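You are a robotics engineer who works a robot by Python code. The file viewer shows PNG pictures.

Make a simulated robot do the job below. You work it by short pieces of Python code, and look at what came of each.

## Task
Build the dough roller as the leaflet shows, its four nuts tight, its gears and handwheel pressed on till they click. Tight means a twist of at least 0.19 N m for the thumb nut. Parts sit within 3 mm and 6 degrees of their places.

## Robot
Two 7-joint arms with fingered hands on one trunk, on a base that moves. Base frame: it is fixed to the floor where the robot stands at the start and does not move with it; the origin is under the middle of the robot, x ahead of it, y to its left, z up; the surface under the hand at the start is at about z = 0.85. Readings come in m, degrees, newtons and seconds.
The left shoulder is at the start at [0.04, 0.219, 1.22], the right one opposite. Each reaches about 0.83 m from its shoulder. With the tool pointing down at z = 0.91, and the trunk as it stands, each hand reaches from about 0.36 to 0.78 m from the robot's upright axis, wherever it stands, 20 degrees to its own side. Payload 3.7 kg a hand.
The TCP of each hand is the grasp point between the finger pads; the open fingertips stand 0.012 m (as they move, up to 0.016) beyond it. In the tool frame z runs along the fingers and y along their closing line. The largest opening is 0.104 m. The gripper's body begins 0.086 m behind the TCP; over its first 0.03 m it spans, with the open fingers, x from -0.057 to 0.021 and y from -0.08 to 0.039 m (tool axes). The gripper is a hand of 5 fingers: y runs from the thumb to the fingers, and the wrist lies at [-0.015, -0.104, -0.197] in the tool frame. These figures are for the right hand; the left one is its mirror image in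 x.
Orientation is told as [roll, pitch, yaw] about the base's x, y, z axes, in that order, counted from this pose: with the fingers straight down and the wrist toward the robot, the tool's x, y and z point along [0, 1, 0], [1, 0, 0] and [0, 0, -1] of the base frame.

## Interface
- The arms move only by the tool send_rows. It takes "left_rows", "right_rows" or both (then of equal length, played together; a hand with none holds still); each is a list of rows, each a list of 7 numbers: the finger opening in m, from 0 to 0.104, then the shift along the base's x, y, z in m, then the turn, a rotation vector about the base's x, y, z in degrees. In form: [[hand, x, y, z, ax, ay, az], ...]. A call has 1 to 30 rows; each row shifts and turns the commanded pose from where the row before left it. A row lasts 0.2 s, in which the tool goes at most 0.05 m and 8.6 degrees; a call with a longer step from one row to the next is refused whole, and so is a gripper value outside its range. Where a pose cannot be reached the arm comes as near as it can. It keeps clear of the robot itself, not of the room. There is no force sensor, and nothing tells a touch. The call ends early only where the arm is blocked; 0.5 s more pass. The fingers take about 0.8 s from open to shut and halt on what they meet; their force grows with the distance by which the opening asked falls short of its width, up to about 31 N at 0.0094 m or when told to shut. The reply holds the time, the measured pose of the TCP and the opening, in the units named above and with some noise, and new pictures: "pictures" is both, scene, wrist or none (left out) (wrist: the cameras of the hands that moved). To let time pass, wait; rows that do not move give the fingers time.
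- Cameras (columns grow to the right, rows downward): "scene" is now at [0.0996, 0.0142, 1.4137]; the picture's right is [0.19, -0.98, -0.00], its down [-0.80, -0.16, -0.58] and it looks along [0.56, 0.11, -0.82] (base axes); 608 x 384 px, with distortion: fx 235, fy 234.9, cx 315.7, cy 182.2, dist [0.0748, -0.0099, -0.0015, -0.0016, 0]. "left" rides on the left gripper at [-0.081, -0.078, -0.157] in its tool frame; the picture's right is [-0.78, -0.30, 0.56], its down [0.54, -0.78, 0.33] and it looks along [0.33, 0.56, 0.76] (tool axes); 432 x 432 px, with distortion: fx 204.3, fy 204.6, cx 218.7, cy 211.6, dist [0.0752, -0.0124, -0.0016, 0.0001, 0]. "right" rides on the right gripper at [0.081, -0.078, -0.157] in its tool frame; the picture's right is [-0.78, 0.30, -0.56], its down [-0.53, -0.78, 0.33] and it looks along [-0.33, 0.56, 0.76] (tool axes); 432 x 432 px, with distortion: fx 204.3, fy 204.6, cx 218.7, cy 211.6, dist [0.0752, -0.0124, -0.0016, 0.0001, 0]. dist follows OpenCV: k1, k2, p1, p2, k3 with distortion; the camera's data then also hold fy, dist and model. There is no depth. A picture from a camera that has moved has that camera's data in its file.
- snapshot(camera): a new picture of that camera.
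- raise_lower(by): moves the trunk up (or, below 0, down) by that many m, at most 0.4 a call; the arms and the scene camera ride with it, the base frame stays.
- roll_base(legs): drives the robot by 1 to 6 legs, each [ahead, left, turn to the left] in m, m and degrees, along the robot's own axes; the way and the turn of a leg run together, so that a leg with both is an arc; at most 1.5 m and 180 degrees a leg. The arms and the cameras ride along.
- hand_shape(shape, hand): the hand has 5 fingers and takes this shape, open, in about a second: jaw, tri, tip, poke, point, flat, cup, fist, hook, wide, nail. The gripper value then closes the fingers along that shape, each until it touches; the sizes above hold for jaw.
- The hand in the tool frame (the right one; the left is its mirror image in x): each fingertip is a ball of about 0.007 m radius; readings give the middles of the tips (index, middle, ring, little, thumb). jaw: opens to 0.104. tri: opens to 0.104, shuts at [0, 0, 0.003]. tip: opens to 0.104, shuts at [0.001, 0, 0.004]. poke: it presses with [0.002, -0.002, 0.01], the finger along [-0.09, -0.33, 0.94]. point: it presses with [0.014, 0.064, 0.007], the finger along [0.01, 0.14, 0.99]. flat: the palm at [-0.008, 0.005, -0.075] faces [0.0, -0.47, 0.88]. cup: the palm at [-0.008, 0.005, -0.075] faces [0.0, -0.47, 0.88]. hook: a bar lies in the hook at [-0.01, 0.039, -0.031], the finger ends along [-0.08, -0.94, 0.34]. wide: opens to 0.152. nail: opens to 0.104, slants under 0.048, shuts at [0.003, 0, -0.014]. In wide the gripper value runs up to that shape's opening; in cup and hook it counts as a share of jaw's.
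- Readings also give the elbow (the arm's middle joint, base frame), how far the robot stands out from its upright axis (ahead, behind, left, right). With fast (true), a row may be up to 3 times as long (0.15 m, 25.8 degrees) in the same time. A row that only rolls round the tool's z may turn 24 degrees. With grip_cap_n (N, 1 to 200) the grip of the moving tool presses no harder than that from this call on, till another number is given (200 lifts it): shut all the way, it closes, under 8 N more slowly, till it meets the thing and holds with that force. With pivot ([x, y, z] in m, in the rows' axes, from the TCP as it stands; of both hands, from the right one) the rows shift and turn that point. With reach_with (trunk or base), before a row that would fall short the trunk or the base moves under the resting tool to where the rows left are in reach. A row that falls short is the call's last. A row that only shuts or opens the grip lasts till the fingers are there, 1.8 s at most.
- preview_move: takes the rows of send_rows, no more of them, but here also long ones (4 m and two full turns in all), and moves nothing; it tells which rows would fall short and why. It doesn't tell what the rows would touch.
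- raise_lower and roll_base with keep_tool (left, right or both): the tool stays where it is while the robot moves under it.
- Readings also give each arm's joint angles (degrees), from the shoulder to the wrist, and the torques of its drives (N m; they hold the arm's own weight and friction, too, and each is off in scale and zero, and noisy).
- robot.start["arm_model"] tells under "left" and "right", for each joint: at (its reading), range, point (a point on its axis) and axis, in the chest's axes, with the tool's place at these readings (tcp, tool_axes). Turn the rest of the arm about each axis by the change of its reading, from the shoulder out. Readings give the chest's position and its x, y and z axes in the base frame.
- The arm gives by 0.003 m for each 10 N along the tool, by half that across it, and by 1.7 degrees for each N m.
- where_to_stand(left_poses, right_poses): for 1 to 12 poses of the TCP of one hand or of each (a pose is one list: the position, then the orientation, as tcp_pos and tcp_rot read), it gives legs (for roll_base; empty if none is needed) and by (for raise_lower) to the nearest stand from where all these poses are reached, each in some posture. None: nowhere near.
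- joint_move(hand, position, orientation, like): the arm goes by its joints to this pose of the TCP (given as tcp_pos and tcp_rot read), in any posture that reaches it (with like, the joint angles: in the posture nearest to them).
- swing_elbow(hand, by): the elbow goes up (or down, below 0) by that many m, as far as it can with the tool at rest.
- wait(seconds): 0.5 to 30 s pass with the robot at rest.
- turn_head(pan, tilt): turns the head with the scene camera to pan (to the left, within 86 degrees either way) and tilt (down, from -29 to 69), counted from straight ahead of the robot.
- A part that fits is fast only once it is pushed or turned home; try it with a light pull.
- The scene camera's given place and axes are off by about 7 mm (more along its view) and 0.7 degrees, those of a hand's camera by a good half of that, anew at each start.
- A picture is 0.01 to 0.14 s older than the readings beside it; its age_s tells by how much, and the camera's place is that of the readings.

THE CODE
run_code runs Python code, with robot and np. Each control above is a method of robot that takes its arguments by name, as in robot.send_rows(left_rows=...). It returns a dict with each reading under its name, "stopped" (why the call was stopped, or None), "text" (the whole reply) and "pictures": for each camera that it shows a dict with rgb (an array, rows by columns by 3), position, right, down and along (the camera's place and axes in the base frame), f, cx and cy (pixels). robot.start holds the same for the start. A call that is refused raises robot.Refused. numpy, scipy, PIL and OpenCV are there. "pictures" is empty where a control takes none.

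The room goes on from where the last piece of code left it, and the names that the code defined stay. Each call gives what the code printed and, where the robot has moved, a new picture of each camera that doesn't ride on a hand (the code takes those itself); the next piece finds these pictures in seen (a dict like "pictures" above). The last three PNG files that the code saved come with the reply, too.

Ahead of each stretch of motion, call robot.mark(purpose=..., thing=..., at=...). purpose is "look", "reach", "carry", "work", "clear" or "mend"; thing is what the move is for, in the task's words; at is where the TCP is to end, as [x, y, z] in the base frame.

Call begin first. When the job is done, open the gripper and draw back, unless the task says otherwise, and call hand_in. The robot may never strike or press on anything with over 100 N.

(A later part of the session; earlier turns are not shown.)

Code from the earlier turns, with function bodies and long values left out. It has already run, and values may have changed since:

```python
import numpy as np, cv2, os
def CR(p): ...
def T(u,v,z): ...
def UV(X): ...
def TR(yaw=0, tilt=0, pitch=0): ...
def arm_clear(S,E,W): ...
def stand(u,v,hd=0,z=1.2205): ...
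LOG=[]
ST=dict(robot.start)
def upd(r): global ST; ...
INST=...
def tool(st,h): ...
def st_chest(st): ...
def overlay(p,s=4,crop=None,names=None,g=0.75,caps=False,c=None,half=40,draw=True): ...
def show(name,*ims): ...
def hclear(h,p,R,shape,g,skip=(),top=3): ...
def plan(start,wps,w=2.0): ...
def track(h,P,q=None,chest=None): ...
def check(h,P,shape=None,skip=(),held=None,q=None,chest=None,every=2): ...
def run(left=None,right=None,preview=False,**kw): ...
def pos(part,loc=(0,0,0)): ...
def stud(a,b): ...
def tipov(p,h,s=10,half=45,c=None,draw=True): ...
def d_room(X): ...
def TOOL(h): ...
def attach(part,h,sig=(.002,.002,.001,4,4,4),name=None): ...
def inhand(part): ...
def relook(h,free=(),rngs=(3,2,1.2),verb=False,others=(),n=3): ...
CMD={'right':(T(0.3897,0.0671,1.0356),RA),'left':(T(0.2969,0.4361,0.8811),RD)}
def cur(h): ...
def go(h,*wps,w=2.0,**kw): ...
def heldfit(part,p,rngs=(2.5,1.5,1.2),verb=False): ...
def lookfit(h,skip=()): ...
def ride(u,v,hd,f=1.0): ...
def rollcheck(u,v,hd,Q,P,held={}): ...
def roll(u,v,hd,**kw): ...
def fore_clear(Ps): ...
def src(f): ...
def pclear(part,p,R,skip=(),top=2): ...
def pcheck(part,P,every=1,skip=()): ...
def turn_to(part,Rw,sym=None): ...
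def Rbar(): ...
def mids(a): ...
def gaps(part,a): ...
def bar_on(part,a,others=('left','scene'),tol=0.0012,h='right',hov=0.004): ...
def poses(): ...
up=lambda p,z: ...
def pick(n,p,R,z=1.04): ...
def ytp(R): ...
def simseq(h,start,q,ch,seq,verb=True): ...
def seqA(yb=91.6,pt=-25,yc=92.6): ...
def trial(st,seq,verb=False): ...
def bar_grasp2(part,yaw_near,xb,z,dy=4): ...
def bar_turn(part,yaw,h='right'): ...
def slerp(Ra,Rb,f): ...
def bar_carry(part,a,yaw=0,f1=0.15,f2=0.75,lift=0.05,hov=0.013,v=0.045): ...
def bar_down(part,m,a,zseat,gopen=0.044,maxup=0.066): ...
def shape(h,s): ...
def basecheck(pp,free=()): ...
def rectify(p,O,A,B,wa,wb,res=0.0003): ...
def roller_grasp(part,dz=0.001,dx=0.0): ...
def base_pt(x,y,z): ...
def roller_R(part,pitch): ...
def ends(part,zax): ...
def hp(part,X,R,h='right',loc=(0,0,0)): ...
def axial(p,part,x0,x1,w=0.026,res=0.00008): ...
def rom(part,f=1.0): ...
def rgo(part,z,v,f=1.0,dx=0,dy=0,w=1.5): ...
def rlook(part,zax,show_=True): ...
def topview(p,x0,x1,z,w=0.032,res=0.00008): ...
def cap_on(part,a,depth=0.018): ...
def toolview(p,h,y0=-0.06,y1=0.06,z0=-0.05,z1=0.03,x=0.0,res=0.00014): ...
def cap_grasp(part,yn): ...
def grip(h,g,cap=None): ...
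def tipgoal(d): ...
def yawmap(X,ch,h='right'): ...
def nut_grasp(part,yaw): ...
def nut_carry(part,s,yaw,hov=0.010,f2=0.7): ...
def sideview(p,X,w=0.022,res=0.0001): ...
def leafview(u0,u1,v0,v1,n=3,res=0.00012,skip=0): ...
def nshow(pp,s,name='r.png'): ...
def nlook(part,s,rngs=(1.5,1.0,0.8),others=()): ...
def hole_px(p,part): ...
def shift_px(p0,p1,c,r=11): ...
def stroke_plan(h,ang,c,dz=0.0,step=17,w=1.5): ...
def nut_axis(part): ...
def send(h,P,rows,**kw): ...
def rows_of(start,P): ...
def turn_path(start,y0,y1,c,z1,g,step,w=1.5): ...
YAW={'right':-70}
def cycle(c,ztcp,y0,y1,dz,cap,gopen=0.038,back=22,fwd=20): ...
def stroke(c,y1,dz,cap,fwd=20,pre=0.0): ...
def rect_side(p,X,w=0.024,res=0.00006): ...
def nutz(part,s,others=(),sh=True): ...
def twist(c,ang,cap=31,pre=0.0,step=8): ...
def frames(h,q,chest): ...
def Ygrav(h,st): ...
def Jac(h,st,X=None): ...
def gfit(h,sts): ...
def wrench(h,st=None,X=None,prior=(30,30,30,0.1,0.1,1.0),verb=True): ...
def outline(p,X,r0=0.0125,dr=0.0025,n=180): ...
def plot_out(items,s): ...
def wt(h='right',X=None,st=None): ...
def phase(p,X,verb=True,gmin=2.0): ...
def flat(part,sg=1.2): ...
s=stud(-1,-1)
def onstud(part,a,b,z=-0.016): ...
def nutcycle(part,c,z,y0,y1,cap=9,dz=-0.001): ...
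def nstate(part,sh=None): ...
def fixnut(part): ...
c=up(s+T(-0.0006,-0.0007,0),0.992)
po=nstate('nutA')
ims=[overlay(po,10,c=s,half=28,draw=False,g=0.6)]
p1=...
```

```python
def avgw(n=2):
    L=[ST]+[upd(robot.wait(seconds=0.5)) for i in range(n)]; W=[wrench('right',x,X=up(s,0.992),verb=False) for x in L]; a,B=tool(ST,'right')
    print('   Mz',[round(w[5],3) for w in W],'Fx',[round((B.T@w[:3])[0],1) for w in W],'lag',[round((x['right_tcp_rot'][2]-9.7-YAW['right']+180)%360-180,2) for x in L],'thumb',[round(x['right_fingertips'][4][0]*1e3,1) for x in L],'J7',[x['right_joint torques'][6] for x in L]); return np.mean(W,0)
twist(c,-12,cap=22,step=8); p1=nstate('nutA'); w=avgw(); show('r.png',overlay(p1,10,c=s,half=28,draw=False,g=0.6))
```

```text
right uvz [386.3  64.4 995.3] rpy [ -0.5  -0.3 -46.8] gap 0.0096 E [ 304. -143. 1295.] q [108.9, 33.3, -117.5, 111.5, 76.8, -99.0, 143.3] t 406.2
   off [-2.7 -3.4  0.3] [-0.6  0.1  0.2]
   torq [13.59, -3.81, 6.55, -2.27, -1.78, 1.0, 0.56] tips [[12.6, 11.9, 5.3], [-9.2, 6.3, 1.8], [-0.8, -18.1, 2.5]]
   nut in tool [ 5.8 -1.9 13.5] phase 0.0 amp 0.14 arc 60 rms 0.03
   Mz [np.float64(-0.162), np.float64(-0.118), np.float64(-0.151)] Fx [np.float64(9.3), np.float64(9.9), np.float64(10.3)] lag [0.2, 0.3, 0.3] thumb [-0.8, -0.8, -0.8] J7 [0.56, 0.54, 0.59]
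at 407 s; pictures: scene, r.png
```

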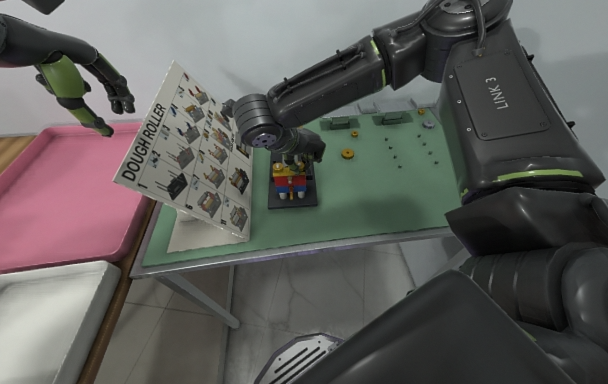

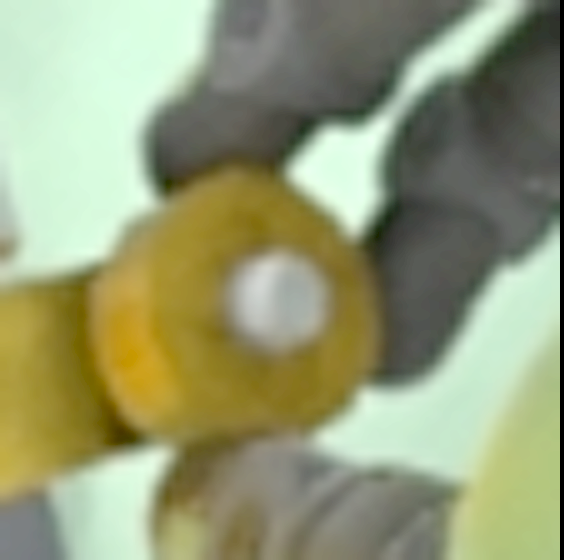

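```python
cycle(c,0.9950,-20,0,0,20,gopen=0.032); w=avgw(1); po=nstate('nutA'); ims=[overlay(po,8,c=s,half=28,draw=False,g=0.6)]
for ang in (-14,-7,-7,-7,-7,-7):
    twist(c,ang,cap=26,step=8); w=wt(X=up(s,0.992)); p1=nstate('nutA'); ims.append(overlay(p1,8,c=s,half=28,draw=False,g=0.6))
    if w[5]<-0.36 or np.linalg.norm(w[:2])>8: break
show('r.png',*ims[-4:]); print(YAW)
```

```text
right uvz [391.4  69.6 996.4] rpy [ -0.1   0.2 -20. ] gap 0.0337 E [ 293. -184. 1299.] q [112.0, 40.7, -120.3, 120.4, 64.3, -87.2, 122.6] t 409.1
   off [1.9 1.3 1.4] [-0.1  0.2  0. ]
   Mz [np.float64(-0.041), np.float64(-0.046)] Fx [np.float64(0.0), np.float64(-0.3)] lag [0.0, -0.1] thumb [-0.6, -0.6] J7 [0.2, 0.17]
   nut in tool [ 1.4 -2.2 13.3] phase 1.3 amp 0.16 arc 152 rms 0.06
right uvz [390.7  69.5 996.1] rpy [  0.   -0.1 -33.9] gap 0.0112 E [ 300. -160. 1294.] q [109.9, 36.6, -118.1, 116.2, 70.1, -94.3, 134.0] t 411.9
   off [1.4 1.4 1.1] [-0.  -0.1  0.1]
   torq [12.13, -1.36, 4.51, -0.79, -0.65, -0.97, 0.13] tips [[10.7, 11.7, 3.7], [-12.3, 10.8, 3.2], [-4.5, -18.7, 3.4]]
   F tool [-1.2  1.6 -1.2] Mz -0.010
   nut in tool [ 0.5 -1.  13.1] phase 2.7 amp 0.14 arc 68 rms 0.06
right uvz [388.8  66.3 994.1] rpy [ -0.1   0.  -40.6] gap 0.0118 E [ 303. -154. 1292.] q [108.9, 35.2, -117.1, 113.9, 73.2, -97.3, 138.8] t 412.8
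   off [-0.3 -1.6 -0.9] [-0.1  0.1  0.4]
   torq [12.66, -1.06, 4.7, -0.36, -0.64, -0.42, 0.21] tips [[5.8, 13.9, 4.1], [-9.1, 10.5, 3.6], [-4.5, -18.7, 3.4]]
   F tool [0.6 0.5 0.1] Mz -0.025
   nut in tool [ 1.8 -1.7 12.8] phase 29.2 amp 0.16 arc 54 rms 0.04
right uvz [389.   65.8 993.9] rpy [ -0.4   0.  -47.6] gap 0.0115 E [ 304. -141. 1293.] q [108.6, 33.2, -117.0, 110.8, 77.1, -99.3, 143.5] t 413.6
   off [ 0.1 -2.1 -1.1] [-0.3  0.2  0.4]
   torq [13.21, -1.89, 5.49, -0.67, -0.72, -0.2, 0.54] tips [[5.8, 12.9, 2.9], [-7.4, 10.6, 3.8], [-5.6, -18.3, 2.8]]
   F tool [ 2.3 -1.1 -0.7] Mz -0.358
   nut in tool [ 2.2 -2.2 13. ] phase 0.8 amp 0.11 arc 56 rms 0.07
right uvz [384.7  64.4 995.9] rpy [ -0.7  -0.1 -54.6] gap 0.0109 E [ 304. -134. 1289.] q [107.5, 31.8, -116.2, 107.8, 80.6, -101.9, 148.4] t 414.5
   off [-4.2 -3.4  0.9] [-0.6  0.4  0.4]
   torq [15.0, -2.11, 7.1, -3.93, -2.8, 0.69, 0.67] tips [[8.1, 14.6, 3.8], [-9.7, 6.4, 0.7], [-3.0, -16.3, 1.4]]
   F tool [12.4  0.7 -0.6] Mz -0.077
   nut in tool [ 6.  -2.  12.8] phase: too few 12
{'right': -55}
at 414 s; pictures: scene, r.png
```

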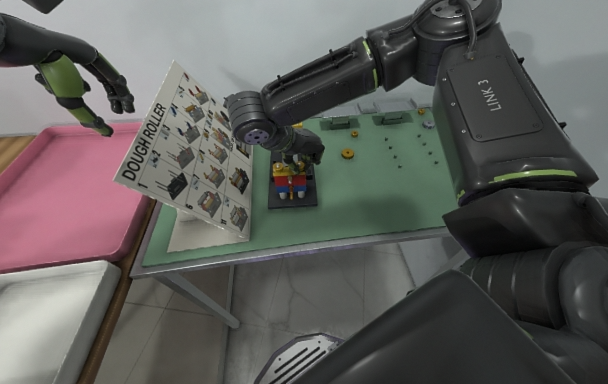

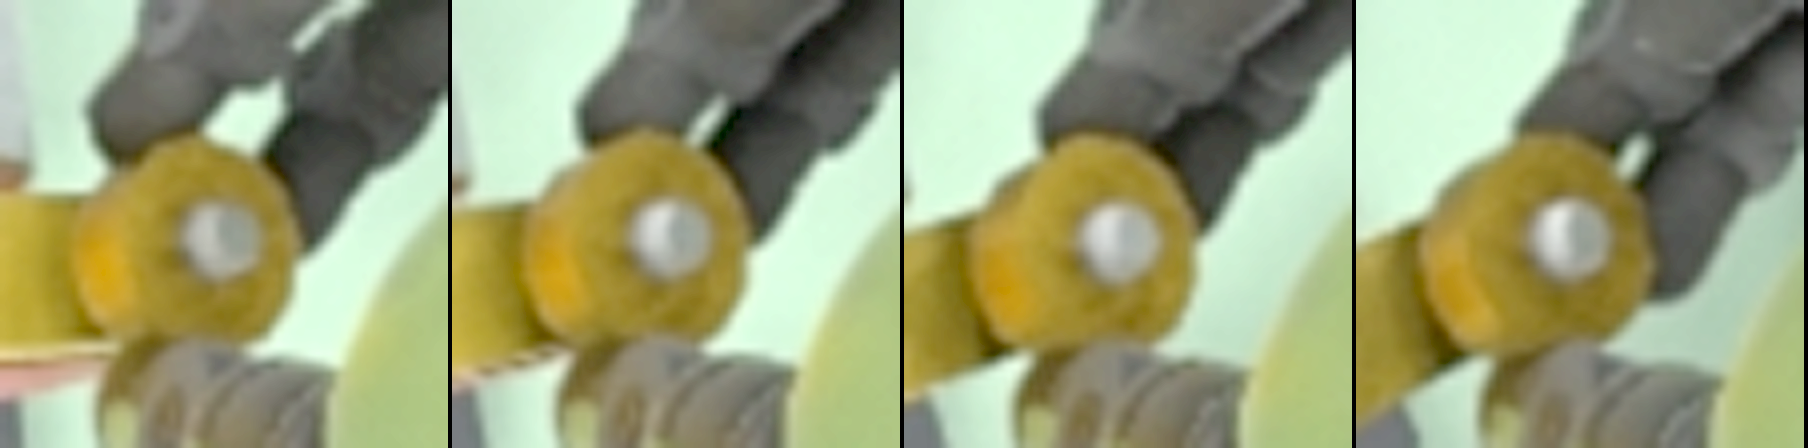

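```python
robot.mark(purpose='clear',thing='thumb nut',at=[float(x) for x in up(c,1.04)])
grip('right',0.034,6); w=wt(X=up(s,0.992)); po=nstate('nutA')
un=[x for x in LOG if 'right_joint torques' in x and x['t']<262]
M=np.array([wrench('right',x,verb=False) for x in un]); print(len(un),np.sort(M[:,5]).round(2)); print(np.abs(M[:,:3]).max(0))
L=[x for x in LOG if x['t']>319]; 
for x in L:
    w=wrench('right',x,X=up(stud(-1,1) if x['t']<335 else s,0.992),verb=False); a,B=tool(x,'right')
    if x['t']>377 or x['t']<333: print('%.1f gap %.1f yaw %.1f Fx %.1f Fy %.1f Mz %.3f'%(x['t'],x['right_finger_gap']*1e3,x['right_tcp_rot'][2]-9.7,*(B.T@w[:3])[:2],w[5]))
```

```text
right uvz [389.1  68.1 996.4] rpy [ -0.2   0.  -54.8] gap 0.0365 E [ 303. -137. 1290.] q [107.6, 31.7, -116.0, 107.5, 80.5, -101.9, 148.5] t 416.0
   tips [[0.0086, 0.0231, 0.0039], [-0.009, 0.0244, 0.0032], [-0.0246, -0.007, -0.0564], [-0.0359, -0.0086, -0.0623], [0.0001, -0.0257, 0.0029]]
   F tool [-0.   0.   0.4] Mz 0.043
   nut in tool [ 0.9 -1.8 13.8] phase 2.5 amp 0.12 arc 166 rms 0.11
126 [-0.17 -0.13 -0.11 -0.1  -0.09 -0.09 -0.09 -0.09 -0.09 -0.09 -0.09 -0.09 -0.08 -0.08 -0.08 -0.07 -0.07 -0.07 -0.06 -0.06 -0.06 -0.05 -0.05 -0.05 -0.05 -0.05
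 -0.05 -0.05 -0.04 -0.04 -0.04 -0.04 -0.04 -0.03 -0.03 -0.03 -0.03 -0.03 -0.03 -0.03 -0.03 -0.03 -0.02 -0.02 -0.02 -0.02 -0.02 -0.02 -0.02 -0.02 -0.02 -0.02
 -0.02 -0.02 -0.01 -0.01 -0.01 -0.01 -0.01 -0.01 -0.01 -0.    0.    0.    0.    0.    0.    0.01  0.01  0.01  0.01  0.01  0.01  0.01  0.01  0.01  0.01  0.01
  0.01  0.01  0.01  0.02  0.02  0.02  0.02  0.02  0.03  0.03  0.03  0.03  0.03  0.03  0.03  0.03  0.03  0.03  0.04  0.04  0.04  0.04  0.04  0.05  0.05  0.06
  0.06  0.06  0.06  0.07  0.07  0.07  0.07  0.07  0.07  0.08  0.08  0.08  0.08  0.09  0.09  0.09  0.1   0.11  0.11  0.11  0.12  0.15]
[4.7364 3.6309 7.1368]
319.6 gap 37.0 yaw -169.9 Fx -0.1 Fy 0.0 Mz -0.003
321.5 gap 14.5 yaw -182.0 Fx -1.2 Fy 2.2 Mz -0.033
322.6 gap 14.4 yaw 166.6 Fx -2.0 Fy 2.6 Mz -0.249
323.1 gap 14.2 yaw 166.6 Fx -1.9 Fy 2.3 Mz -0.219
323.7 gap 14.7 yaw 166.6 Fx -1.5 Fy 2.5 Mz -0.253
324.2 gap 15.0 yaw 166.4 Fx -3.2 Fy 1.7 Mz -0.132
324.7 gap 15.0 yaw 166.4 Fx -3.4 Fy 1.0 Mz -0.113
325.8 gap 13.1 yaw 152.2 Fx -9.3 Fy 1.5 Mz -0.132
327.3 gap 34.3 yaw 152.2 Fx 0.1 Fy 0.3 Mz 0.006
329.6 gap 14.8 yaw 130.4 Fx -5.8 Fy 0.2 Mz -0.130
330.7 gap 14.4 yaw 118.8 Fx -6.7 Fy 0.7 Mz -0.428
332.0 gap 37.7 yaw 118.2 Fx -0.0 Fy 0.6 Mz -0.040
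377.6 gap 16.3 yaw -19.9 Fx -6.1 Fy 2.3 Mz -0.046
378.9 gap 31.7 yaw -19.9 Fx -0.3 Fy -0.7 Mz 0.016
381.2 gap 14.5 yaw -42.0 Fx 2.0 Fy 1.3 Mz -0.113
382.3 gap 14.4 yaw -61.8 Fx 4.8 Fy 1.6 Mz -0.098
385.8 gap 31.3 yaw 50.1 Fx -0.3 Fy 0.4 Mz -0.010
388.1 gap 14.6 yaw 14.1 Fx -1.0 Fy -1.0 Mz -0.017
389.4 gap 13.6 yaw -25.9 Fx 1.1 Fy -0.1 Mz -0.049
390.7 gap 12.2 yaw -65.6 Fx 5.7 Fy -3.4 Mz -0.237
393.0 gap 33.4 yaw 0.5 Fx 0.2 Fy -0.1 Mz -0.069
395.1 gap 13.6 yaw -21.8 Fx -0.8 Fy -2.4 Mz -0.154
396.2 gap 13.0 yaw -33.5 Fx 2.9 Fy -1.1 Mz -0.188
397.3 gap 13.1 yaw -48.4 Fx 1.4 Fy -1.2 Mz -0.201
398.3 gap 13.0 yaw -63.4 Fx 1.2 Fy -1.5 Mz -0.329
399.4 gap 12.3 yaw -76.4 Fx 2.3 Fy -2.7 Mz -0.149
401.9 gap 32.3 yaw 5.4 Fx -0.4 Fy -1.0 Mz -0.085
404.0 gap 12.1 yaw -20.6 Fx -2.9 Fy -2.2 Mz -0.094
405.1 gap 12.1 yaw -34.4 Fx -4.7 Fy -2.4 Mz -0.232
406.2 gap 9.6 yaw -46.8 Fx 9.3 Fy -1.6 Mz -0.162
406.7 gap 10.7 yaw -46.7 Fx 9.9 Fy -1.4 Mz -0.118
407.2 gap 10.6 yaw -46.7 Fx 10.3 Fy -1.2 Mz -0.151
409.1 gap 33.7 yaw -20.0 Fx 0.0 Fy 0.1 Mz -0.041
409.6 gap 33.7 yaw -20.1 Fx -0.3 Fy -0.7 Mz -0.046
411.9 gap 11.2 yaw -33.9 Fx -1.2 Fy 1.6 Mz -0.010
412.8 gap 11.8 yaw -40.6 Fx 0.6 Fy 0.5 Mz -0.025
413.6 gap 11.5 yaw -47.6 Fx 2.3 Fy -1.1 Mz -0.358
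414.5 gap 10.9 yaw -54.6 Fx 12.4 Fy 0.7 Mz -0.077
416.0 gap 36.5 yaw -54.8 Fx -0.0 Fy 0.0 Mz 0.043
at 416 s; pictures: scene
```

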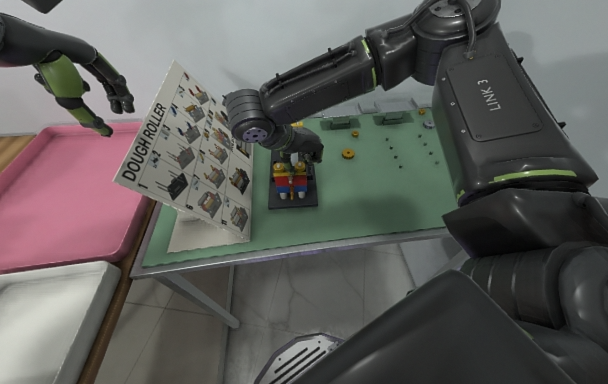

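```python
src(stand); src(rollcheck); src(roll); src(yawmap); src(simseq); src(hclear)
for part in ('nutB','nutD'):
    for yaw in range(-120,200,15):
        g,R=nut_grasp(part,yaw); print(part,yaw,[x for x in hclear('right',g,R,'tri',0.036,skip=(part,'mat','table'))][:2])
```

```text
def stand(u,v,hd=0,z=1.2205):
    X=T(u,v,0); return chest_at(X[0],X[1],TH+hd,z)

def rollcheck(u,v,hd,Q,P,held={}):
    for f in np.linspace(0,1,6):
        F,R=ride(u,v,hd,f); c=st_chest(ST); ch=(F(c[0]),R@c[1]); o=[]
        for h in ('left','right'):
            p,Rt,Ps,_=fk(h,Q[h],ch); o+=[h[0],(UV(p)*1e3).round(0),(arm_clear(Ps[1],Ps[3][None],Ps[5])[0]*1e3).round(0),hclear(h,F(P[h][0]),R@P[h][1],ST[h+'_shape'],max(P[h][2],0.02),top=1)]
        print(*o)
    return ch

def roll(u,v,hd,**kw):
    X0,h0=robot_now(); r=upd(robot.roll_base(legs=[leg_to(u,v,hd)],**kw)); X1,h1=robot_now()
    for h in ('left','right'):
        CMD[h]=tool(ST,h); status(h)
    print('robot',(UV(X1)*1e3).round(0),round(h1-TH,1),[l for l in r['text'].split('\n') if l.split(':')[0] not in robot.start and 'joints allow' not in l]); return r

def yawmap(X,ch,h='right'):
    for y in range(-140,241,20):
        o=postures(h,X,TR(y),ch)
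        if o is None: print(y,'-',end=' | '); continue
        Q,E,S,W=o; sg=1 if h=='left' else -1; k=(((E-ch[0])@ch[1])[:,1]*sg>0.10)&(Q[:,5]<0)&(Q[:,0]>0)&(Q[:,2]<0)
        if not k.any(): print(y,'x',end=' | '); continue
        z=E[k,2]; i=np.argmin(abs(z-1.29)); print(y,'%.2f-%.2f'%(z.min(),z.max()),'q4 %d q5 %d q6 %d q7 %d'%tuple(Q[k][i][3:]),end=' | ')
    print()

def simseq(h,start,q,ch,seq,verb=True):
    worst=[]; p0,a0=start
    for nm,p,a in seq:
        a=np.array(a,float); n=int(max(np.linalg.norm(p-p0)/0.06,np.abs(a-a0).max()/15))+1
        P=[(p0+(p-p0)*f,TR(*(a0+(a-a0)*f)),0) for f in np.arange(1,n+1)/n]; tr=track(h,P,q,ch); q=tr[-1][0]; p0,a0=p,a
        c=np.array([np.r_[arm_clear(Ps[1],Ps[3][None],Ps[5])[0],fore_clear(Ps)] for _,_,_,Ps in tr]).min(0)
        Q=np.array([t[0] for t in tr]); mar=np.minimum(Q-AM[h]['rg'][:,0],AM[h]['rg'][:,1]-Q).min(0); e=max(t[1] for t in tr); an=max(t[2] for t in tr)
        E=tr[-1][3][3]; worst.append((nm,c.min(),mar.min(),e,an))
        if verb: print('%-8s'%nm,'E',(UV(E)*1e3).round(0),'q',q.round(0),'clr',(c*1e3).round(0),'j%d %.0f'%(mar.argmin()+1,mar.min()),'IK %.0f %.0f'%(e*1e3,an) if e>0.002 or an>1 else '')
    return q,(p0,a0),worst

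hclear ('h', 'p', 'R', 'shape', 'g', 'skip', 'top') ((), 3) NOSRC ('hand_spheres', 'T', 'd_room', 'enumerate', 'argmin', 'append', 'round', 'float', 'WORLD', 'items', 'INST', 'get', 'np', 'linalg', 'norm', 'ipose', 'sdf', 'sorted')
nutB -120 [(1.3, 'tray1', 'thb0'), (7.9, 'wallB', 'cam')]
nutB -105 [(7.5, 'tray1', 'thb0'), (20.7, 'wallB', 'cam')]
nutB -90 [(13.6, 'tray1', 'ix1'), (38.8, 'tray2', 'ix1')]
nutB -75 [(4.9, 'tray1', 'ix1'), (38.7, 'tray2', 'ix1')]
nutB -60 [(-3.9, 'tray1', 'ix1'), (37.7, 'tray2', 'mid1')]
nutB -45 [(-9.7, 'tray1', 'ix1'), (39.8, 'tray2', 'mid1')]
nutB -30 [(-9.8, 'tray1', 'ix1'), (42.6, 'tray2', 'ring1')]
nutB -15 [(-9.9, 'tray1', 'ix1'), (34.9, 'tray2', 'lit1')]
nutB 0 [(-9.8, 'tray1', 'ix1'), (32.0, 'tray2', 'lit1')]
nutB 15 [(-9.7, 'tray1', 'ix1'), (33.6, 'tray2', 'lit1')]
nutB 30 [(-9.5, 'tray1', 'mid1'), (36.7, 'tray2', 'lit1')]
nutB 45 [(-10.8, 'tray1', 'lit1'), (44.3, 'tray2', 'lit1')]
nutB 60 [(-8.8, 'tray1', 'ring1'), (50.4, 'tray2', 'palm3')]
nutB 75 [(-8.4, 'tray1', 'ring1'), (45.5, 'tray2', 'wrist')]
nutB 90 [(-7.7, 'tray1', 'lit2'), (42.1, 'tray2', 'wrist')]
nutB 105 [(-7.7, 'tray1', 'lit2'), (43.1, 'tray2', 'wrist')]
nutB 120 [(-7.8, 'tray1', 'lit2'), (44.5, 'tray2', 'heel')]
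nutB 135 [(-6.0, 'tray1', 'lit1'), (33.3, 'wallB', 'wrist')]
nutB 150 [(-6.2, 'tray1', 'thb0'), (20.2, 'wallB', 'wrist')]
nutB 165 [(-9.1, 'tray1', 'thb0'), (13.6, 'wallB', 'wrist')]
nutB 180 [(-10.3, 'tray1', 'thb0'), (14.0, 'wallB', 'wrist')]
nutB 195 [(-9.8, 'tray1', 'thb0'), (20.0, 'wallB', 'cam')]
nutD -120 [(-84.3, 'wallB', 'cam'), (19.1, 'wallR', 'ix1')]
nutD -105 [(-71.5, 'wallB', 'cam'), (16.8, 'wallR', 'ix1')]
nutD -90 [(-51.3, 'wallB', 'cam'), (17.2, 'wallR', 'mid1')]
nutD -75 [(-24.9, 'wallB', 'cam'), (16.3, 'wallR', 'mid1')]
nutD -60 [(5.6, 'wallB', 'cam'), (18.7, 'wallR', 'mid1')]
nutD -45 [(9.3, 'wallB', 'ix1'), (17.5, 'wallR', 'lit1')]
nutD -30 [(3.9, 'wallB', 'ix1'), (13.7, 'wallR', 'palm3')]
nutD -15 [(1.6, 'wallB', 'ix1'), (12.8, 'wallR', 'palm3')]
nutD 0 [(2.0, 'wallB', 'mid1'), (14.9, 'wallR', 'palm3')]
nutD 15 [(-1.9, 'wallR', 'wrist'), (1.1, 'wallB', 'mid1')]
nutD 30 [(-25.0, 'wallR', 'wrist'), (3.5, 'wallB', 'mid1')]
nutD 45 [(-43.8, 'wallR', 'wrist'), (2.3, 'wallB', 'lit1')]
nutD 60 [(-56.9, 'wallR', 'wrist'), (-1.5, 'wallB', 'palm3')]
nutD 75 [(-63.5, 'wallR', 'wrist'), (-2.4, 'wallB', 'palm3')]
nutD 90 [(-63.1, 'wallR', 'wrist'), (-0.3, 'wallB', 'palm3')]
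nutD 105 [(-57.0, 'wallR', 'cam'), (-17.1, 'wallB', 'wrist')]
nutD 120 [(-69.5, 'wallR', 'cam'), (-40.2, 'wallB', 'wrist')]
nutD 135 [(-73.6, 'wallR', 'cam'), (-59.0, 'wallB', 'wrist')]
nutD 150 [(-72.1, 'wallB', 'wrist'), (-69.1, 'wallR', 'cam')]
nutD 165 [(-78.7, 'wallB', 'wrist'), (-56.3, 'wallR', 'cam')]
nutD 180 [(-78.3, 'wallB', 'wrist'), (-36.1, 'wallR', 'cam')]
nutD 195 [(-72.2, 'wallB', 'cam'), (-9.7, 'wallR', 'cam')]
at 416 s; pictures: none, as the robot has not moved
```

```python
p0,R0=CMD['right']; lift=up(p0,1.06)
q=track('right',[(up(p0,z),R0,0) for z in (1.02,1.04,1.06)],ST['right_joint angles'],st_chest(ST))[-1][0]
ch=rollcheck(0.012,0.099,21.5,dict(left=ST['left_joint angles'],right=q),dict(left=cur('left'),right=(lift,R0,0.034)))
F,Rr=ride(0.012,0.099,21.5,1.0); p1=F(lift); print(UV(p1)*1e3)
sB=stud(1,-1); sD=stud(1,1)
gB,_=nut_grasp('nutB',-90); gD,_=nut_grasp('nutD',-50)
q2,st2,_=simseq('right',(p1,ytp(Rr@R0)),q,ch,[('overB',gB+T(-0.02,0,0.12),(-88,0,0)),('gB',gB,(-88,0,0)),('up',gB+T(-0.02,0,0.15),(-88,0,0)),('stud',sB+[0,0,0.025],(60,0,0)),('turn',sB+[0,0,-0.004],(180,0,0)),('turn',sB+[0,0,-0.004],(50,0,0)),('turn',sB+[0,0,-0.004],(-75,0,0)),('up',sB+[0,0,0.05],(-60,0,0)),('overD',gD+T(-0.03,0.02,0.14),(-50,0,0)),('gD',gD,(-50,0,0)),('upD',gD+T(-0.03,0.02,0.14),(-50,0,0)),('stud',sD+[0,0,0.025],(60,0,0)),('turn',sD+[0,0,-0.004],(180,0,0)),('turn',sD+[0,0,-0.004],(50,0,0)),('turn',sD+[0,0,-0.004],(-75,0,0))])
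for X in (sB,sD):
    print([ (y,hclear('right',X+[0,0,-0.005],TR(y),'tri',0.032,skip=('base','cap1','cap2','silver','red1','red2'),top=1)) for y in range(-80,200,30)])
```

```text
l [ 340.  345. 1194.] [232. 768. 507. 293.] [(65.0, 'leaflet', 'mid2')] r [ 389.   68. 1060.] [222. 311. 426. 351.] [(53.0, 'base', 'thb2')]
l [ 365.  346. 1194.] [226. 769. 482. 292.] [(64.7, 'leaflet', 'mid2')] r [ 414.   69. 1060.] [222. 312. 401. 342.] [(52.6, 'base', 'thb2')]
l [ 390.  346. 1194.] [221. 770. 457. 292.] [(64.4, 'leaflet', 'mid2')] r [ 439.   70. 1060.] [221. 313. 376. 333.] [(60.4, 'nutA', 'thb2')]
l [ 416.  347. 1194.] [218. 771. 431. 291.] [(64.1, 'leaflet', 'mid2')] r [ 465.   70. 1060.] [220. 314. 350. 325.] [(68.0, 'silver', 'thb2')]
l [ 441.  348. 1194.] [215. 772. 406. 291.] [(63.9, 'leaflet', 'mid2')] r [ 490.   71. 1060.] [219. 315. 325. 316.] [(68.1, 'silver', 'thb2')]
l [ 466.  349. 1194.] [213. 772. 381. 291.] [(63.6, 'leaflet', 'mid2')] r [ 516.   72. 1060.] [218. 316. 300. 309.] [(57.6, 'base', 'ix2')]
[ 515.5049   72.1183 1060.    ]
overB    E [ 398. -246. 1269.] q [ 109.   54. -123.   86.   78. -101.  138.] clr [243. 206. 144. 287. 159.] j6 9 
gB       E [ 422. -209. 1215.] q [  93.   47. -125.   73.   76.  -86.  140.] clr [290. 216. 124. 167.  80.] j6 19 
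up       E [ 394. -249. 1281.] q [ 112.   54. -123.   86.   79. -104.  136.] clr [316. 203. 130. 217. 110.] j6 11 
stud     E [ 373. -280. 1276.] q [ 114.   61. -120.  104.   99.  -42.    0.] clr [351. 149. 174. 309. 184.] j6 15 
turn     E [ 445. -103. 1230.] q [  94.   28. -105.   49.  126. -110. -136.] clr [250. 177.  65. 293. 160.] j6 5 
turn     E [ 377. -274. 1281.] q [ 116.   60. -128.  108.   84.  -37.   23.] clr [272. 176.  65. 293. 161.] j6 11 
turn     E [ 438. -108. 1285.] q [ 106.   28. -118.   87.   87. -103.  150.] clr [180. 184. 212. 293. 151.] j6 12 
up       E [ 426. -132. 1317.] q [ 113.   32. -117.   95.   84. -103.  138.] clr [199. 320. 224. 309. 178.] j6 12 
overD    E [ 333. -328. 1248.] q [ 114.   73. -130.   54.   73.  -59.   60.] clr [265. 115. 120. 307. 191.] j6 15 
gD       E [ 401. -225. 1128.] q [  69.   49. -117.    2.  114.  -42.   33.] clr [409.  97.  97. 163. 258.] j4 0 IK 8 0
upD      E [ 415. -225. 1210.] q [  91.   51. -114.    2.   98.  -60.   27.] clr [410.  94.  76. 214. 270.] j4 0 IK 34 4
stud     E [ 437.  -15. 1241.] q [ 91.   8.   2.   2.  25. -86. -50.] clr [288. 116.   5. 297. 190.] j4 0 IK 136 19
turn     E [ 419.   36. 1182.] q [  87.    1. -147.    2.  162. -115. -154.] clr [184. 365.  17. 263. 126.] j3 0 IK 109 15
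turn     E [ 435.   -5. 1224.] q [ 88.   7.  -7.   2.  31. -79. -41.] clr [209. 365.  17. 267. 132.] j4 0 IK 132 19
turn     E [ 383.  103. 1213.] q [  86.  -14.  -24.    2.  -12. -110.  107.] clr [ 75. 365.  33. 282. 151.] j4 0 IK 148 21
[(-80, [(45.3, 'gold', 'thb2')]), (-50, [(45.3, 'gold', 'thb2')]), (-20, [(47.4, 'gold', 'thb2')]), (10, [(51.5, 'gold', 'thb2')]), (40, [(48.8, 'gold', 'ix2')]), (70, [(44.9, 'gold', 'ix2')]), (100, [(44.1, 'gold', 'ix2')]), (130, [(43.5, 'gold', 'mid2')]), (160, [(44.2, 'gold', 'mid2')]), (190, [(47.0, 'gold', 'mid2')])]
[(-80, [(44.2, 'gold', 'mid2')]), (-50, [(47.9, 'gold', 'mid2')]), (-20, [(52.0, 'gold', 'thb2')]), (10, [(47.7, 'gold', 'thb2')]), (40, [(45.5, 'gold', 'thb2')]), (70, [(45.2, 'gold', 'thb2')]), (100, [(47.9, 'gold', 'thb2')]), (130, [(52.7, 'gold', 'thb2')]), (160, [(47.9, 'gold', 'ix2')]), (190, [(44.9, 'gold', 'ix2')])]
at 416 s; pictures: none, as the robot has not moved
```

```python
print(ST['stands out'])
for (u,v,hd) in ((0.012,0.06,21.5),(0.012,0.03,21.5),(0.012,0.05,15)):
    print('STAND',u,v,hd)
    F,Rr=ride(u,v,hd,1.0); c_=st_chest(ST); ch=(F(c_[0]),Rr@c_[1]); p1=F(lift)
    q2,st2,_=simseq('right',(p1,ytp(Rr@R0)),q,ch,[('gB',gB,(-88,0,0)),('up',gB+T(-0.02,0,0.15),(-88,0,0)),('stud',sB+[0,0,0.025],(60,0,0)),('turn',sB+[0,0,-0.004],(180,0,0)),('turn',sB+[0,0,-0.004],(-75,0,0)),('overD',gD+T(-0.03,0.02,0.14),(-48,0,0)),('gD',gD,(-48,0,0)),('upD',gD+T(-0.03,0.02,0.14),(-48,0,0)),('stud',sD+[0,0,0.025],(60,0,0)),('turn',sD+[0,0,-0.004],(180,0,0)),('turn',sD+[0,0,-0.004],(-75,0,0))])
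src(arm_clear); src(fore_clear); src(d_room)
```

```text
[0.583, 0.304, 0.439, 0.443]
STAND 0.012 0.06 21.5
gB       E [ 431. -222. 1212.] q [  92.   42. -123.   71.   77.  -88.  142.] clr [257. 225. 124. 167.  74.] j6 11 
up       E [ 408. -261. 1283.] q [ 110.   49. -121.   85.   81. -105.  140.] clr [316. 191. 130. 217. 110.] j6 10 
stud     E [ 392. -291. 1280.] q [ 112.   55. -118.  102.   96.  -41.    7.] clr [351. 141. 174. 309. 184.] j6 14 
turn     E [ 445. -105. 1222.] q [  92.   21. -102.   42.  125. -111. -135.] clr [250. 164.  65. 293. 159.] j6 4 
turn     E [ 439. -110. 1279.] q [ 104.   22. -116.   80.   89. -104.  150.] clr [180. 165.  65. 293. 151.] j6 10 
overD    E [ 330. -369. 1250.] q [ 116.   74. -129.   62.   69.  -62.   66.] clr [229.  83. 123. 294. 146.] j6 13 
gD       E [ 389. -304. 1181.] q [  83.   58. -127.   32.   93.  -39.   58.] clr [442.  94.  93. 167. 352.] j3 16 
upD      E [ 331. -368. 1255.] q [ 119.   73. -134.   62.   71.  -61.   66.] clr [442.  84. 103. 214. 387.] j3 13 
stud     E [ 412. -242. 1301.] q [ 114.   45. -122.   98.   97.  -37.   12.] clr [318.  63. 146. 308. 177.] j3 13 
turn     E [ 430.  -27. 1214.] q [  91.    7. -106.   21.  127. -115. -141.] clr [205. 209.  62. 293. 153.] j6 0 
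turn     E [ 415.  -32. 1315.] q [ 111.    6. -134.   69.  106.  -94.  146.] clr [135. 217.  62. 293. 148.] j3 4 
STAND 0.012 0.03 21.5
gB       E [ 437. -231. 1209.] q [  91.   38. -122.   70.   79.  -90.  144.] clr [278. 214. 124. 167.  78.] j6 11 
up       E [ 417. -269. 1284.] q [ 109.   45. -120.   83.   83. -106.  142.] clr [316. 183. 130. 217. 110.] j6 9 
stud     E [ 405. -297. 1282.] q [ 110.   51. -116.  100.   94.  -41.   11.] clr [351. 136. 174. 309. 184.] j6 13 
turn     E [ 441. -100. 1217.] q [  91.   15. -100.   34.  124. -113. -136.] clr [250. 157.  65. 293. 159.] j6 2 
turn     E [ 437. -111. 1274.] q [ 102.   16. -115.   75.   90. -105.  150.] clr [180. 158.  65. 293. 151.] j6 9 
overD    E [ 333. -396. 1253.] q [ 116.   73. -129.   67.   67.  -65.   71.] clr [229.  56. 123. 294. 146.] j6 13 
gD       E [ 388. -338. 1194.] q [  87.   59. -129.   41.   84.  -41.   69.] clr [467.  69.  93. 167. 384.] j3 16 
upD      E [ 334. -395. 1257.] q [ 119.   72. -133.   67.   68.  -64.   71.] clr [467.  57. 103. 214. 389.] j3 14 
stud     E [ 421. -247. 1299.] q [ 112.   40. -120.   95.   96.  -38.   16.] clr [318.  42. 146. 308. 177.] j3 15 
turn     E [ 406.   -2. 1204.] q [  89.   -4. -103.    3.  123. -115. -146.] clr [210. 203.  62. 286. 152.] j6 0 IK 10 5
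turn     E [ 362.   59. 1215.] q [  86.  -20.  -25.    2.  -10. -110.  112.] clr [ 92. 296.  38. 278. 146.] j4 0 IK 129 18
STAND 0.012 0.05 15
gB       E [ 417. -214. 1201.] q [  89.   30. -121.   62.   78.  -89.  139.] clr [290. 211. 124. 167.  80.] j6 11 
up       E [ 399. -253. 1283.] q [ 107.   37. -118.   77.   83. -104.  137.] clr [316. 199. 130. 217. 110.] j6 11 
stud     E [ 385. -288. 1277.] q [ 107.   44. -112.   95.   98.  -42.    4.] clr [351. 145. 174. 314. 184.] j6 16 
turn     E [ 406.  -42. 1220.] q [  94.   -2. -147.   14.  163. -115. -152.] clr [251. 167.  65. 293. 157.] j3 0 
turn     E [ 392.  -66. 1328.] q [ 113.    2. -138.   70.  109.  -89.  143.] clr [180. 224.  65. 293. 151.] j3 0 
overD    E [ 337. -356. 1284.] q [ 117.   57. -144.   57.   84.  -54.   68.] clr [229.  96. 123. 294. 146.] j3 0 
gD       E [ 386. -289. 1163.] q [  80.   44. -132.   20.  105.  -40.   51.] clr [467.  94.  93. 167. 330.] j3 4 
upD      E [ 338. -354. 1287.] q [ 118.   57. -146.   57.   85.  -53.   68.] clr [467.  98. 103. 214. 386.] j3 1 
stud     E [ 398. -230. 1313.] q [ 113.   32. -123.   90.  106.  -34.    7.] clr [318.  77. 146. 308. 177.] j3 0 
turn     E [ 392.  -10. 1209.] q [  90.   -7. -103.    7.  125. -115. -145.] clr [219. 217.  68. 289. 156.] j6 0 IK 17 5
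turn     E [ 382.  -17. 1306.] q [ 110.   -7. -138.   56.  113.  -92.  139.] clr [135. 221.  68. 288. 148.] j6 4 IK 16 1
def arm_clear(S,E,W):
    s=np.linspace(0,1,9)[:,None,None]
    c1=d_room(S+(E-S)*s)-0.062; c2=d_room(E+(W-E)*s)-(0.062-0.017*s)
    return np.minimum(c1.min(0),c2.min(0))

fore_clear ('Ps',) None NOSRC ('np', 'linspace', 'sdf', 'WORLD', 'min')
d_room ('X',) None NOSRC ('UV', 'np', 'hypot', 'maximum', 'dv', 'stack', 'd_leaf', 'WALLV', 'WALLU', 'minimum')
at 416 s; pictures: none, as the robot has not moved
```

```python
ch=rollcheck(0.012,0.065,21.5,dict(left=ST['left_joint angles'],right=q),dict(left=cur('left'),right=(lift,R0,0.034)))
go('right',dict(p=up(p0,1.02),v=0.02),dict(p=lift,R=TR(-62),v=0.03),w=1.5)
robot.mark(purpose='reach',thing='thumb nut',at=[float(x) for x in gB])
roll(0.012,0.065,21.5)
p=relook('right',[],rngs=(5,4,3,2,1.2)); print((UV(CR(p).T@p['d'][:3])*1e3).round(1)); show('r.png',overlay(p,2.5))
```

```text
l [ 340.  345. 1194.] [232. 768. 507. 293.] [(65.0, 'leaflet', 'mid2')] r [ 389.   68. 1060.] [222. 311. 426. 351.] [(53.0, 'base', 'thb2')]
l [ 365.  339. 1194.] [226. 762. 482. 296.] [(66.8, 'leaflet', 'mid2')] r [ 414.   62. 1060.] [227. 305. 401. 342.] [(51.0, 'base', 'thb2')]
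l [ 390.  333. 1194.] [220. 756. 457. 299.] [(69.0, 'leaflet', 'mid2')] r [ 439.   56. 1060.] [232. 299. 376. 333.] [(58.5, 'nutA', 'thb2')]
l [ 416.  327. 1194.] [215. 750. 431. 302.] [(71.5, 'leaflet', 'mid2')] r [ 465.   50. 1060.] [237. 293. 350. 325.] [(70.3, 'silver', 'thb2')]
l [ 441.  321. 1194.] [210. 744. 406. 305.] [(74.4, 'leaflet', 'mid2')] r [ 490.   44. 1060.] [242. 287. 325. 316.] [(71.3, 'silver', 'thb2')]
l [ 466.  315. 1194.] [206. 738. 381. 307.] [(77.6, 'leaflet', 'mid2')] r [ 516.   38. 1060.] [247. 282. 300. 309.] [(65.7, 'base', 'ix2')]
right uvz [ 389.9   67.1 1060.7] rpy [ -0.2   0.1 -62.1] gap 0.0365 E [ 290. -127. 1347.] q [119.4, 29.1, -119.6, 104.1, 93.5, -103.2, 149.2] t 417.4
   off [ 1.1 -0.7  0.7] [-0.   0.2 -0.1]
left uvz [ 473.3  315.3 1191.2] rpy [-0.1  0.  -3.1] gap 0.0406 E [ 141.  522. 1345.] q [118.5, 32.5, -95.6, 96.7, 90.6, -68.7, 43.0] t 419.3
right uvz [ 519.9   36.8 1061.5] rpy [ -0.1   0.1 -61.8] gap 0.0365 E [ 417. -159. 1347.] q [119.5, 29.2, -119.6, 104.2, 93.4, -103.2, 149.1] t 419.3
robot [17. 68.  0.] 21.8 []
[ 0.8 -0.2 -0.7]
at 419 s; pictures: scene, r.png
```

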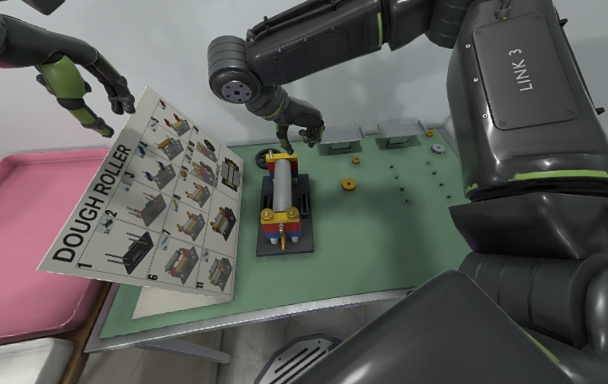

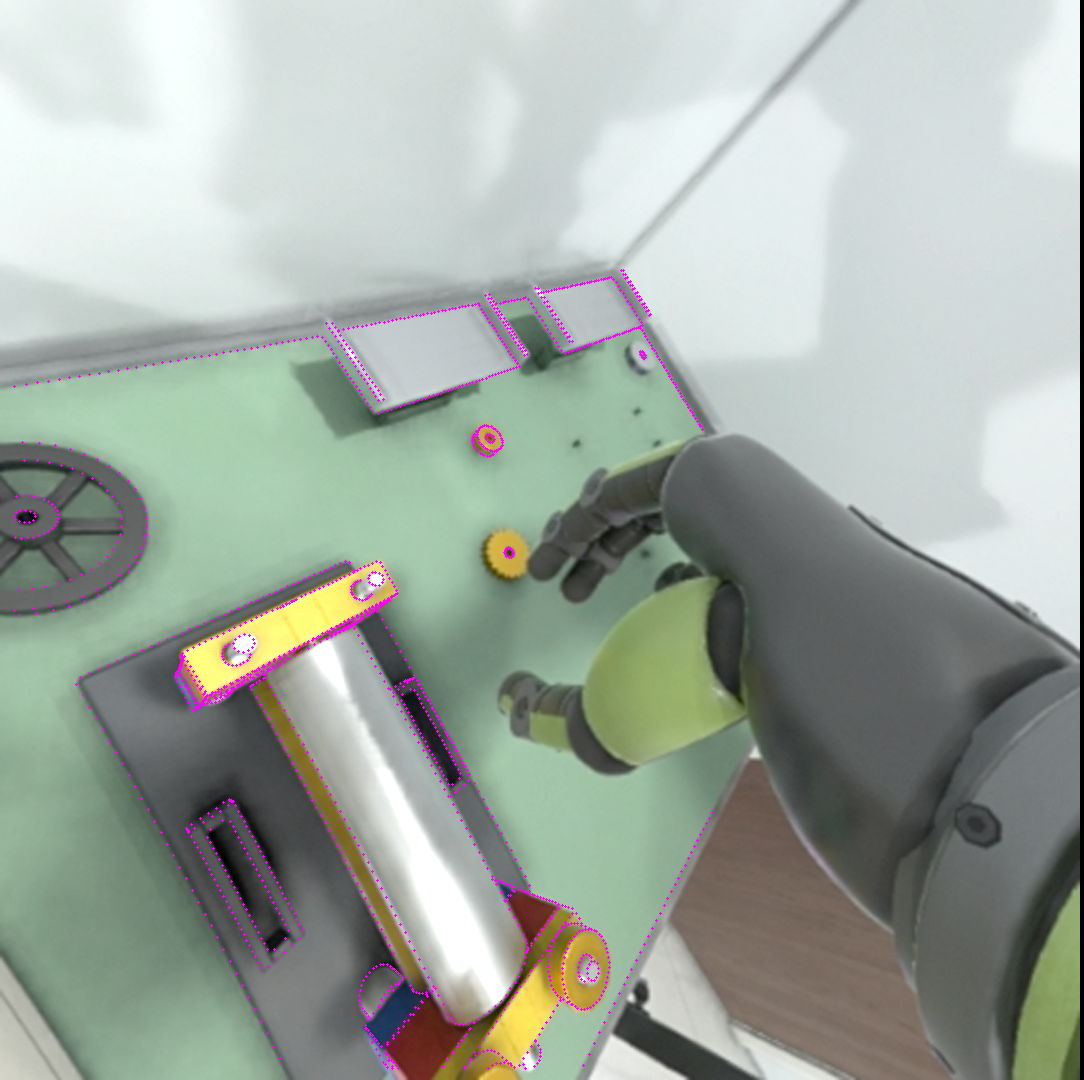

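```python
g,R=nut_grasp('nutB',-89); p0,R0=CMD['right']
P=plan(cur('right'),[dict(p=up(p0+(g-p0)*0.55,1.04)+T(-0.008,0,0),R=TR(-80),v=0.048,a=8),dict(p=up(g,0.965)+T(-0.016,0.008,0),R=R,v=0.04,a=8,g=0.038),dict(p=g+T(-0.005,0,0.035),R=R,v=0.025)],w=2.2)
check('right',P,skip=('nutB','mat'))
run(right=P,grip_cap_n=6)
keepg={n:INST[n]['t'].copy() for n in ('tray1','nutB')}
p=relook('right',['nutB','tray1'],rngs=(4,3,2,1.2),verb=True)
g,R=nut_grasp('nutB',-89); a,B=TOOL('right'); print('goal in tool',(B.T@(g-a)*1e3).round(1),hclear('right',g,R,'tri',0.038,skip=('nutB','mat','table')))
show('r.png',overlay(p,2.2),overlay(p,10,c=pos('nutB'),half=45))
```

```text
0 [ 524.   29. 1060.] g34 E [ 419. -161. 1344.] q [ 119.   30. -120.  103.   93. -103.  149.] arm [247. 291. 279. 308. 213.] [(69.0, 'base', 'ix2'), (74.7, 'silver', 'thb2')] 
2 [ 557.  -31. 1047.] g34 E [ 417. -198. 1331.] q [ 118.   37. -124.   99.   91. -103.  148.] arm [283. 254. 230. 308. 198.] [(71.7, 'base', 'thb2'), (75.6, 'cap1', 'thb2')] 
4 [ 592.  -92. 1015.] g35 E [ 417. -226. 1309.] q [ 115.   42. -128.   92.   88. -101.  147.] arm [314. 226. 179. 308. 165.] [(99.5, 'wallB', 'cam'), (104.3, 'tray1', 'ix2')] 
6 [ 618. -136.  969.] g38 E [ 421. -234. 1282.] q [ 110.   45. -131.   85.   85.  -95.  145.] arm [326. 218. 144. 264. 136.] [(47.9, 'tray1', 'ix2'), (64.8, 'wallB', 'cam')] 
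8 [ 630. -150.  925.] g38 E [ 428. -228. 1259.] q [ 104.   44. -132.   79.   84.  -90.  144.] arm [315. 224. 130. 220. 110.] [(24.5, 'tray1', 'ix2'), (43.9, 'tray2', 'ix1')] 
10 [ 633. -152.  906.] g38 E [ 431. -223. 1249.] q [ 101.   43. -132.   77.   83.  -88.  144.] arm [308. 229. 127. 202. 100.] [(21.7, 'tray1', 'ix2'), (36.1, 'tray2', 'ix1')] 
right uvz [ 631.7 -154.3  903.6] rpy [  0.   -0.1 -89.1] gap 0.0384 E [ 422. -238. 1232.] q [97.2, 45.9, -124.3, 78.1, 78.3, -92.1, 143.9] t 421.9
   off [-1.3 -1.8 -2.8] [-0.1 -0.  -0.1]
nutB uvz [ 639.  -150.8  856.8] rpy [-0.  0.  0.] sd [0.19 0.22 0.  ] [0. 0. 0.] n 70 mad 0.23
tray1 uvz [ 701.4 -106.8  922. ] rpy [ 2.6  1.5 89.6] sd [0.14 0.24 0.22] [0.3 0.3 0.1] n 194 mad 0.14
goal in tool [ 7.7 -0.7 33.2] [(12.5, 'tray1', 'ix1'), (37.5, 'tray2', 'ix1'), (41.6, 'wallB', 'cam')]
at 422 s; pictures: scene, r.png
```

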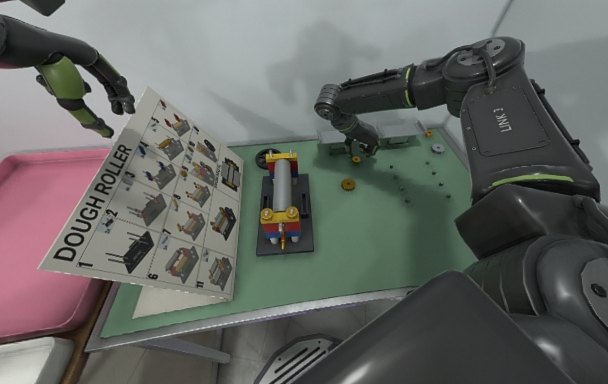

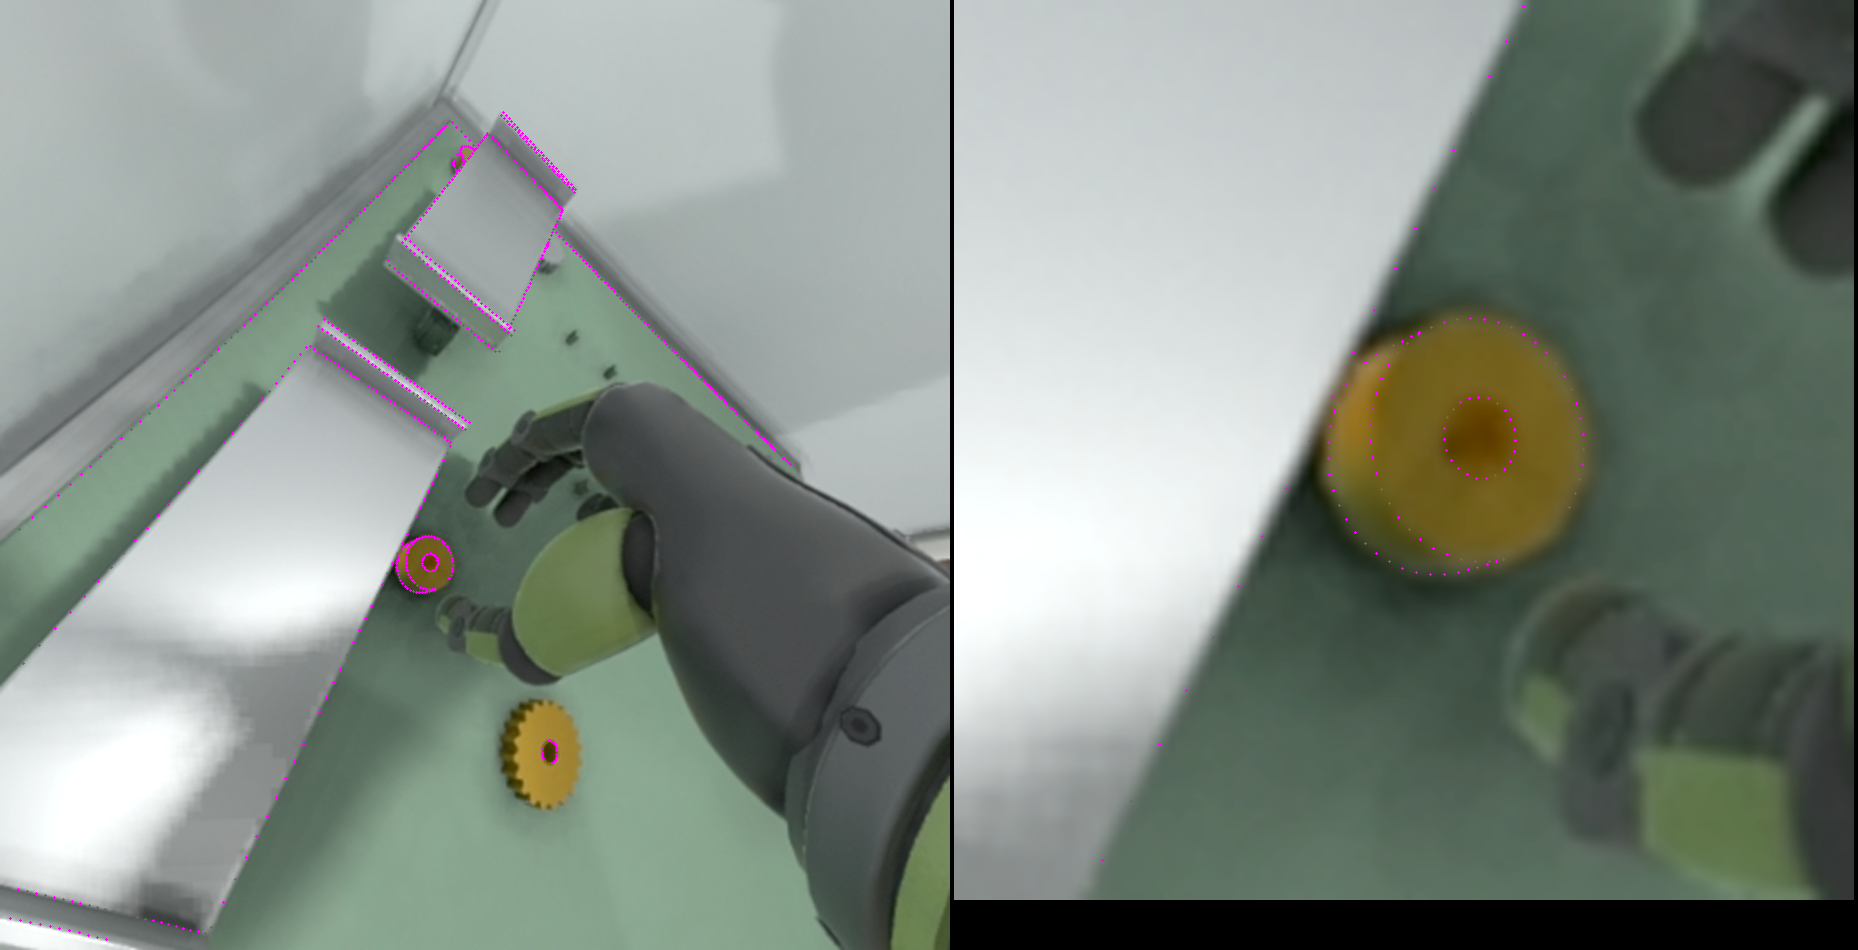

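```python
def descend_grip2(h,part,g,R,cap=6,v=0.014,tol=0.003,sig=(.002,.002,.001,1.2,1.2,4),s=10,half=45,via=(),dz=-0.0003):
    a,B=TOOL(h); vis=tool(ST,h)[0]-a
    go(h,*via,dict(p=g+vis+[0,0,dz],R=R,v=v))
    p=relook(h); a,B=TOOL(h); off=B.T@(g-a); print('goal in tool',(off*1e3).round(1)); im1=tipov(p,h,s,half)
    if np.abs(off).max()>tol: show('r.png',im1); print('NOT CLOSED'); return
    grip(h,0.0,cap); q=lookfit(h,[part]); n=attach(part,h,sig); q['inst'].append(n); inhand(part); heldfit(part,q,(4,3,2,1.2)); show('r.png',im1,tipov(q,h,s,half)); return q
q=descend_grip2('right','nutB',g,R,via=[dict(p=g+[0,0,0.02],R=R,v=0.012)])
```

```text
right uvz [ 637.1 -152.5  871.5] rpy [  0.1  -0.1 -89.1] gap 0.0388 E [ 431. -224. 1214.] q [92.0, 43.5, -123.7, 72.9, 77.4, -88.5, 143.5] t 423.3
   off [-2.3  0.9  1.4] [-0.1 -0.1 -0.1]
goal in tool [ 1.1 -0.1 -0.6]
right uvz [ 637.5 -155.3  871. ] rpy [  0.2  -0.4 -89.2] gap 0.0185 E [ 431. -223. 1212.] q [92.0, 43.5, -123.8, 72.9, 77.2, -88.8, 143.7] t 424.7
   tips [[0.0085, 0.0144, 0.0053], [-0.0093, 0.0087, 0.0037], [-0.0252, -0.0074, -0.0552], [-0.036, -0.0087, -0.062], [-0.0004, -0.0258, 0.0035]]
nutB in tool [ 1.56 -4.36 14.9 ] z axis [ 0.006  0.005 -1.   ] x axis [1.    0.013 0.006]
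nutB in tool [ 1.4  -5.29 14.78] z axis [ 0.007  0.001 -1.   ] x axis [1.    0.013 0.007]
at 425 s; pictures: scene, r.png
```

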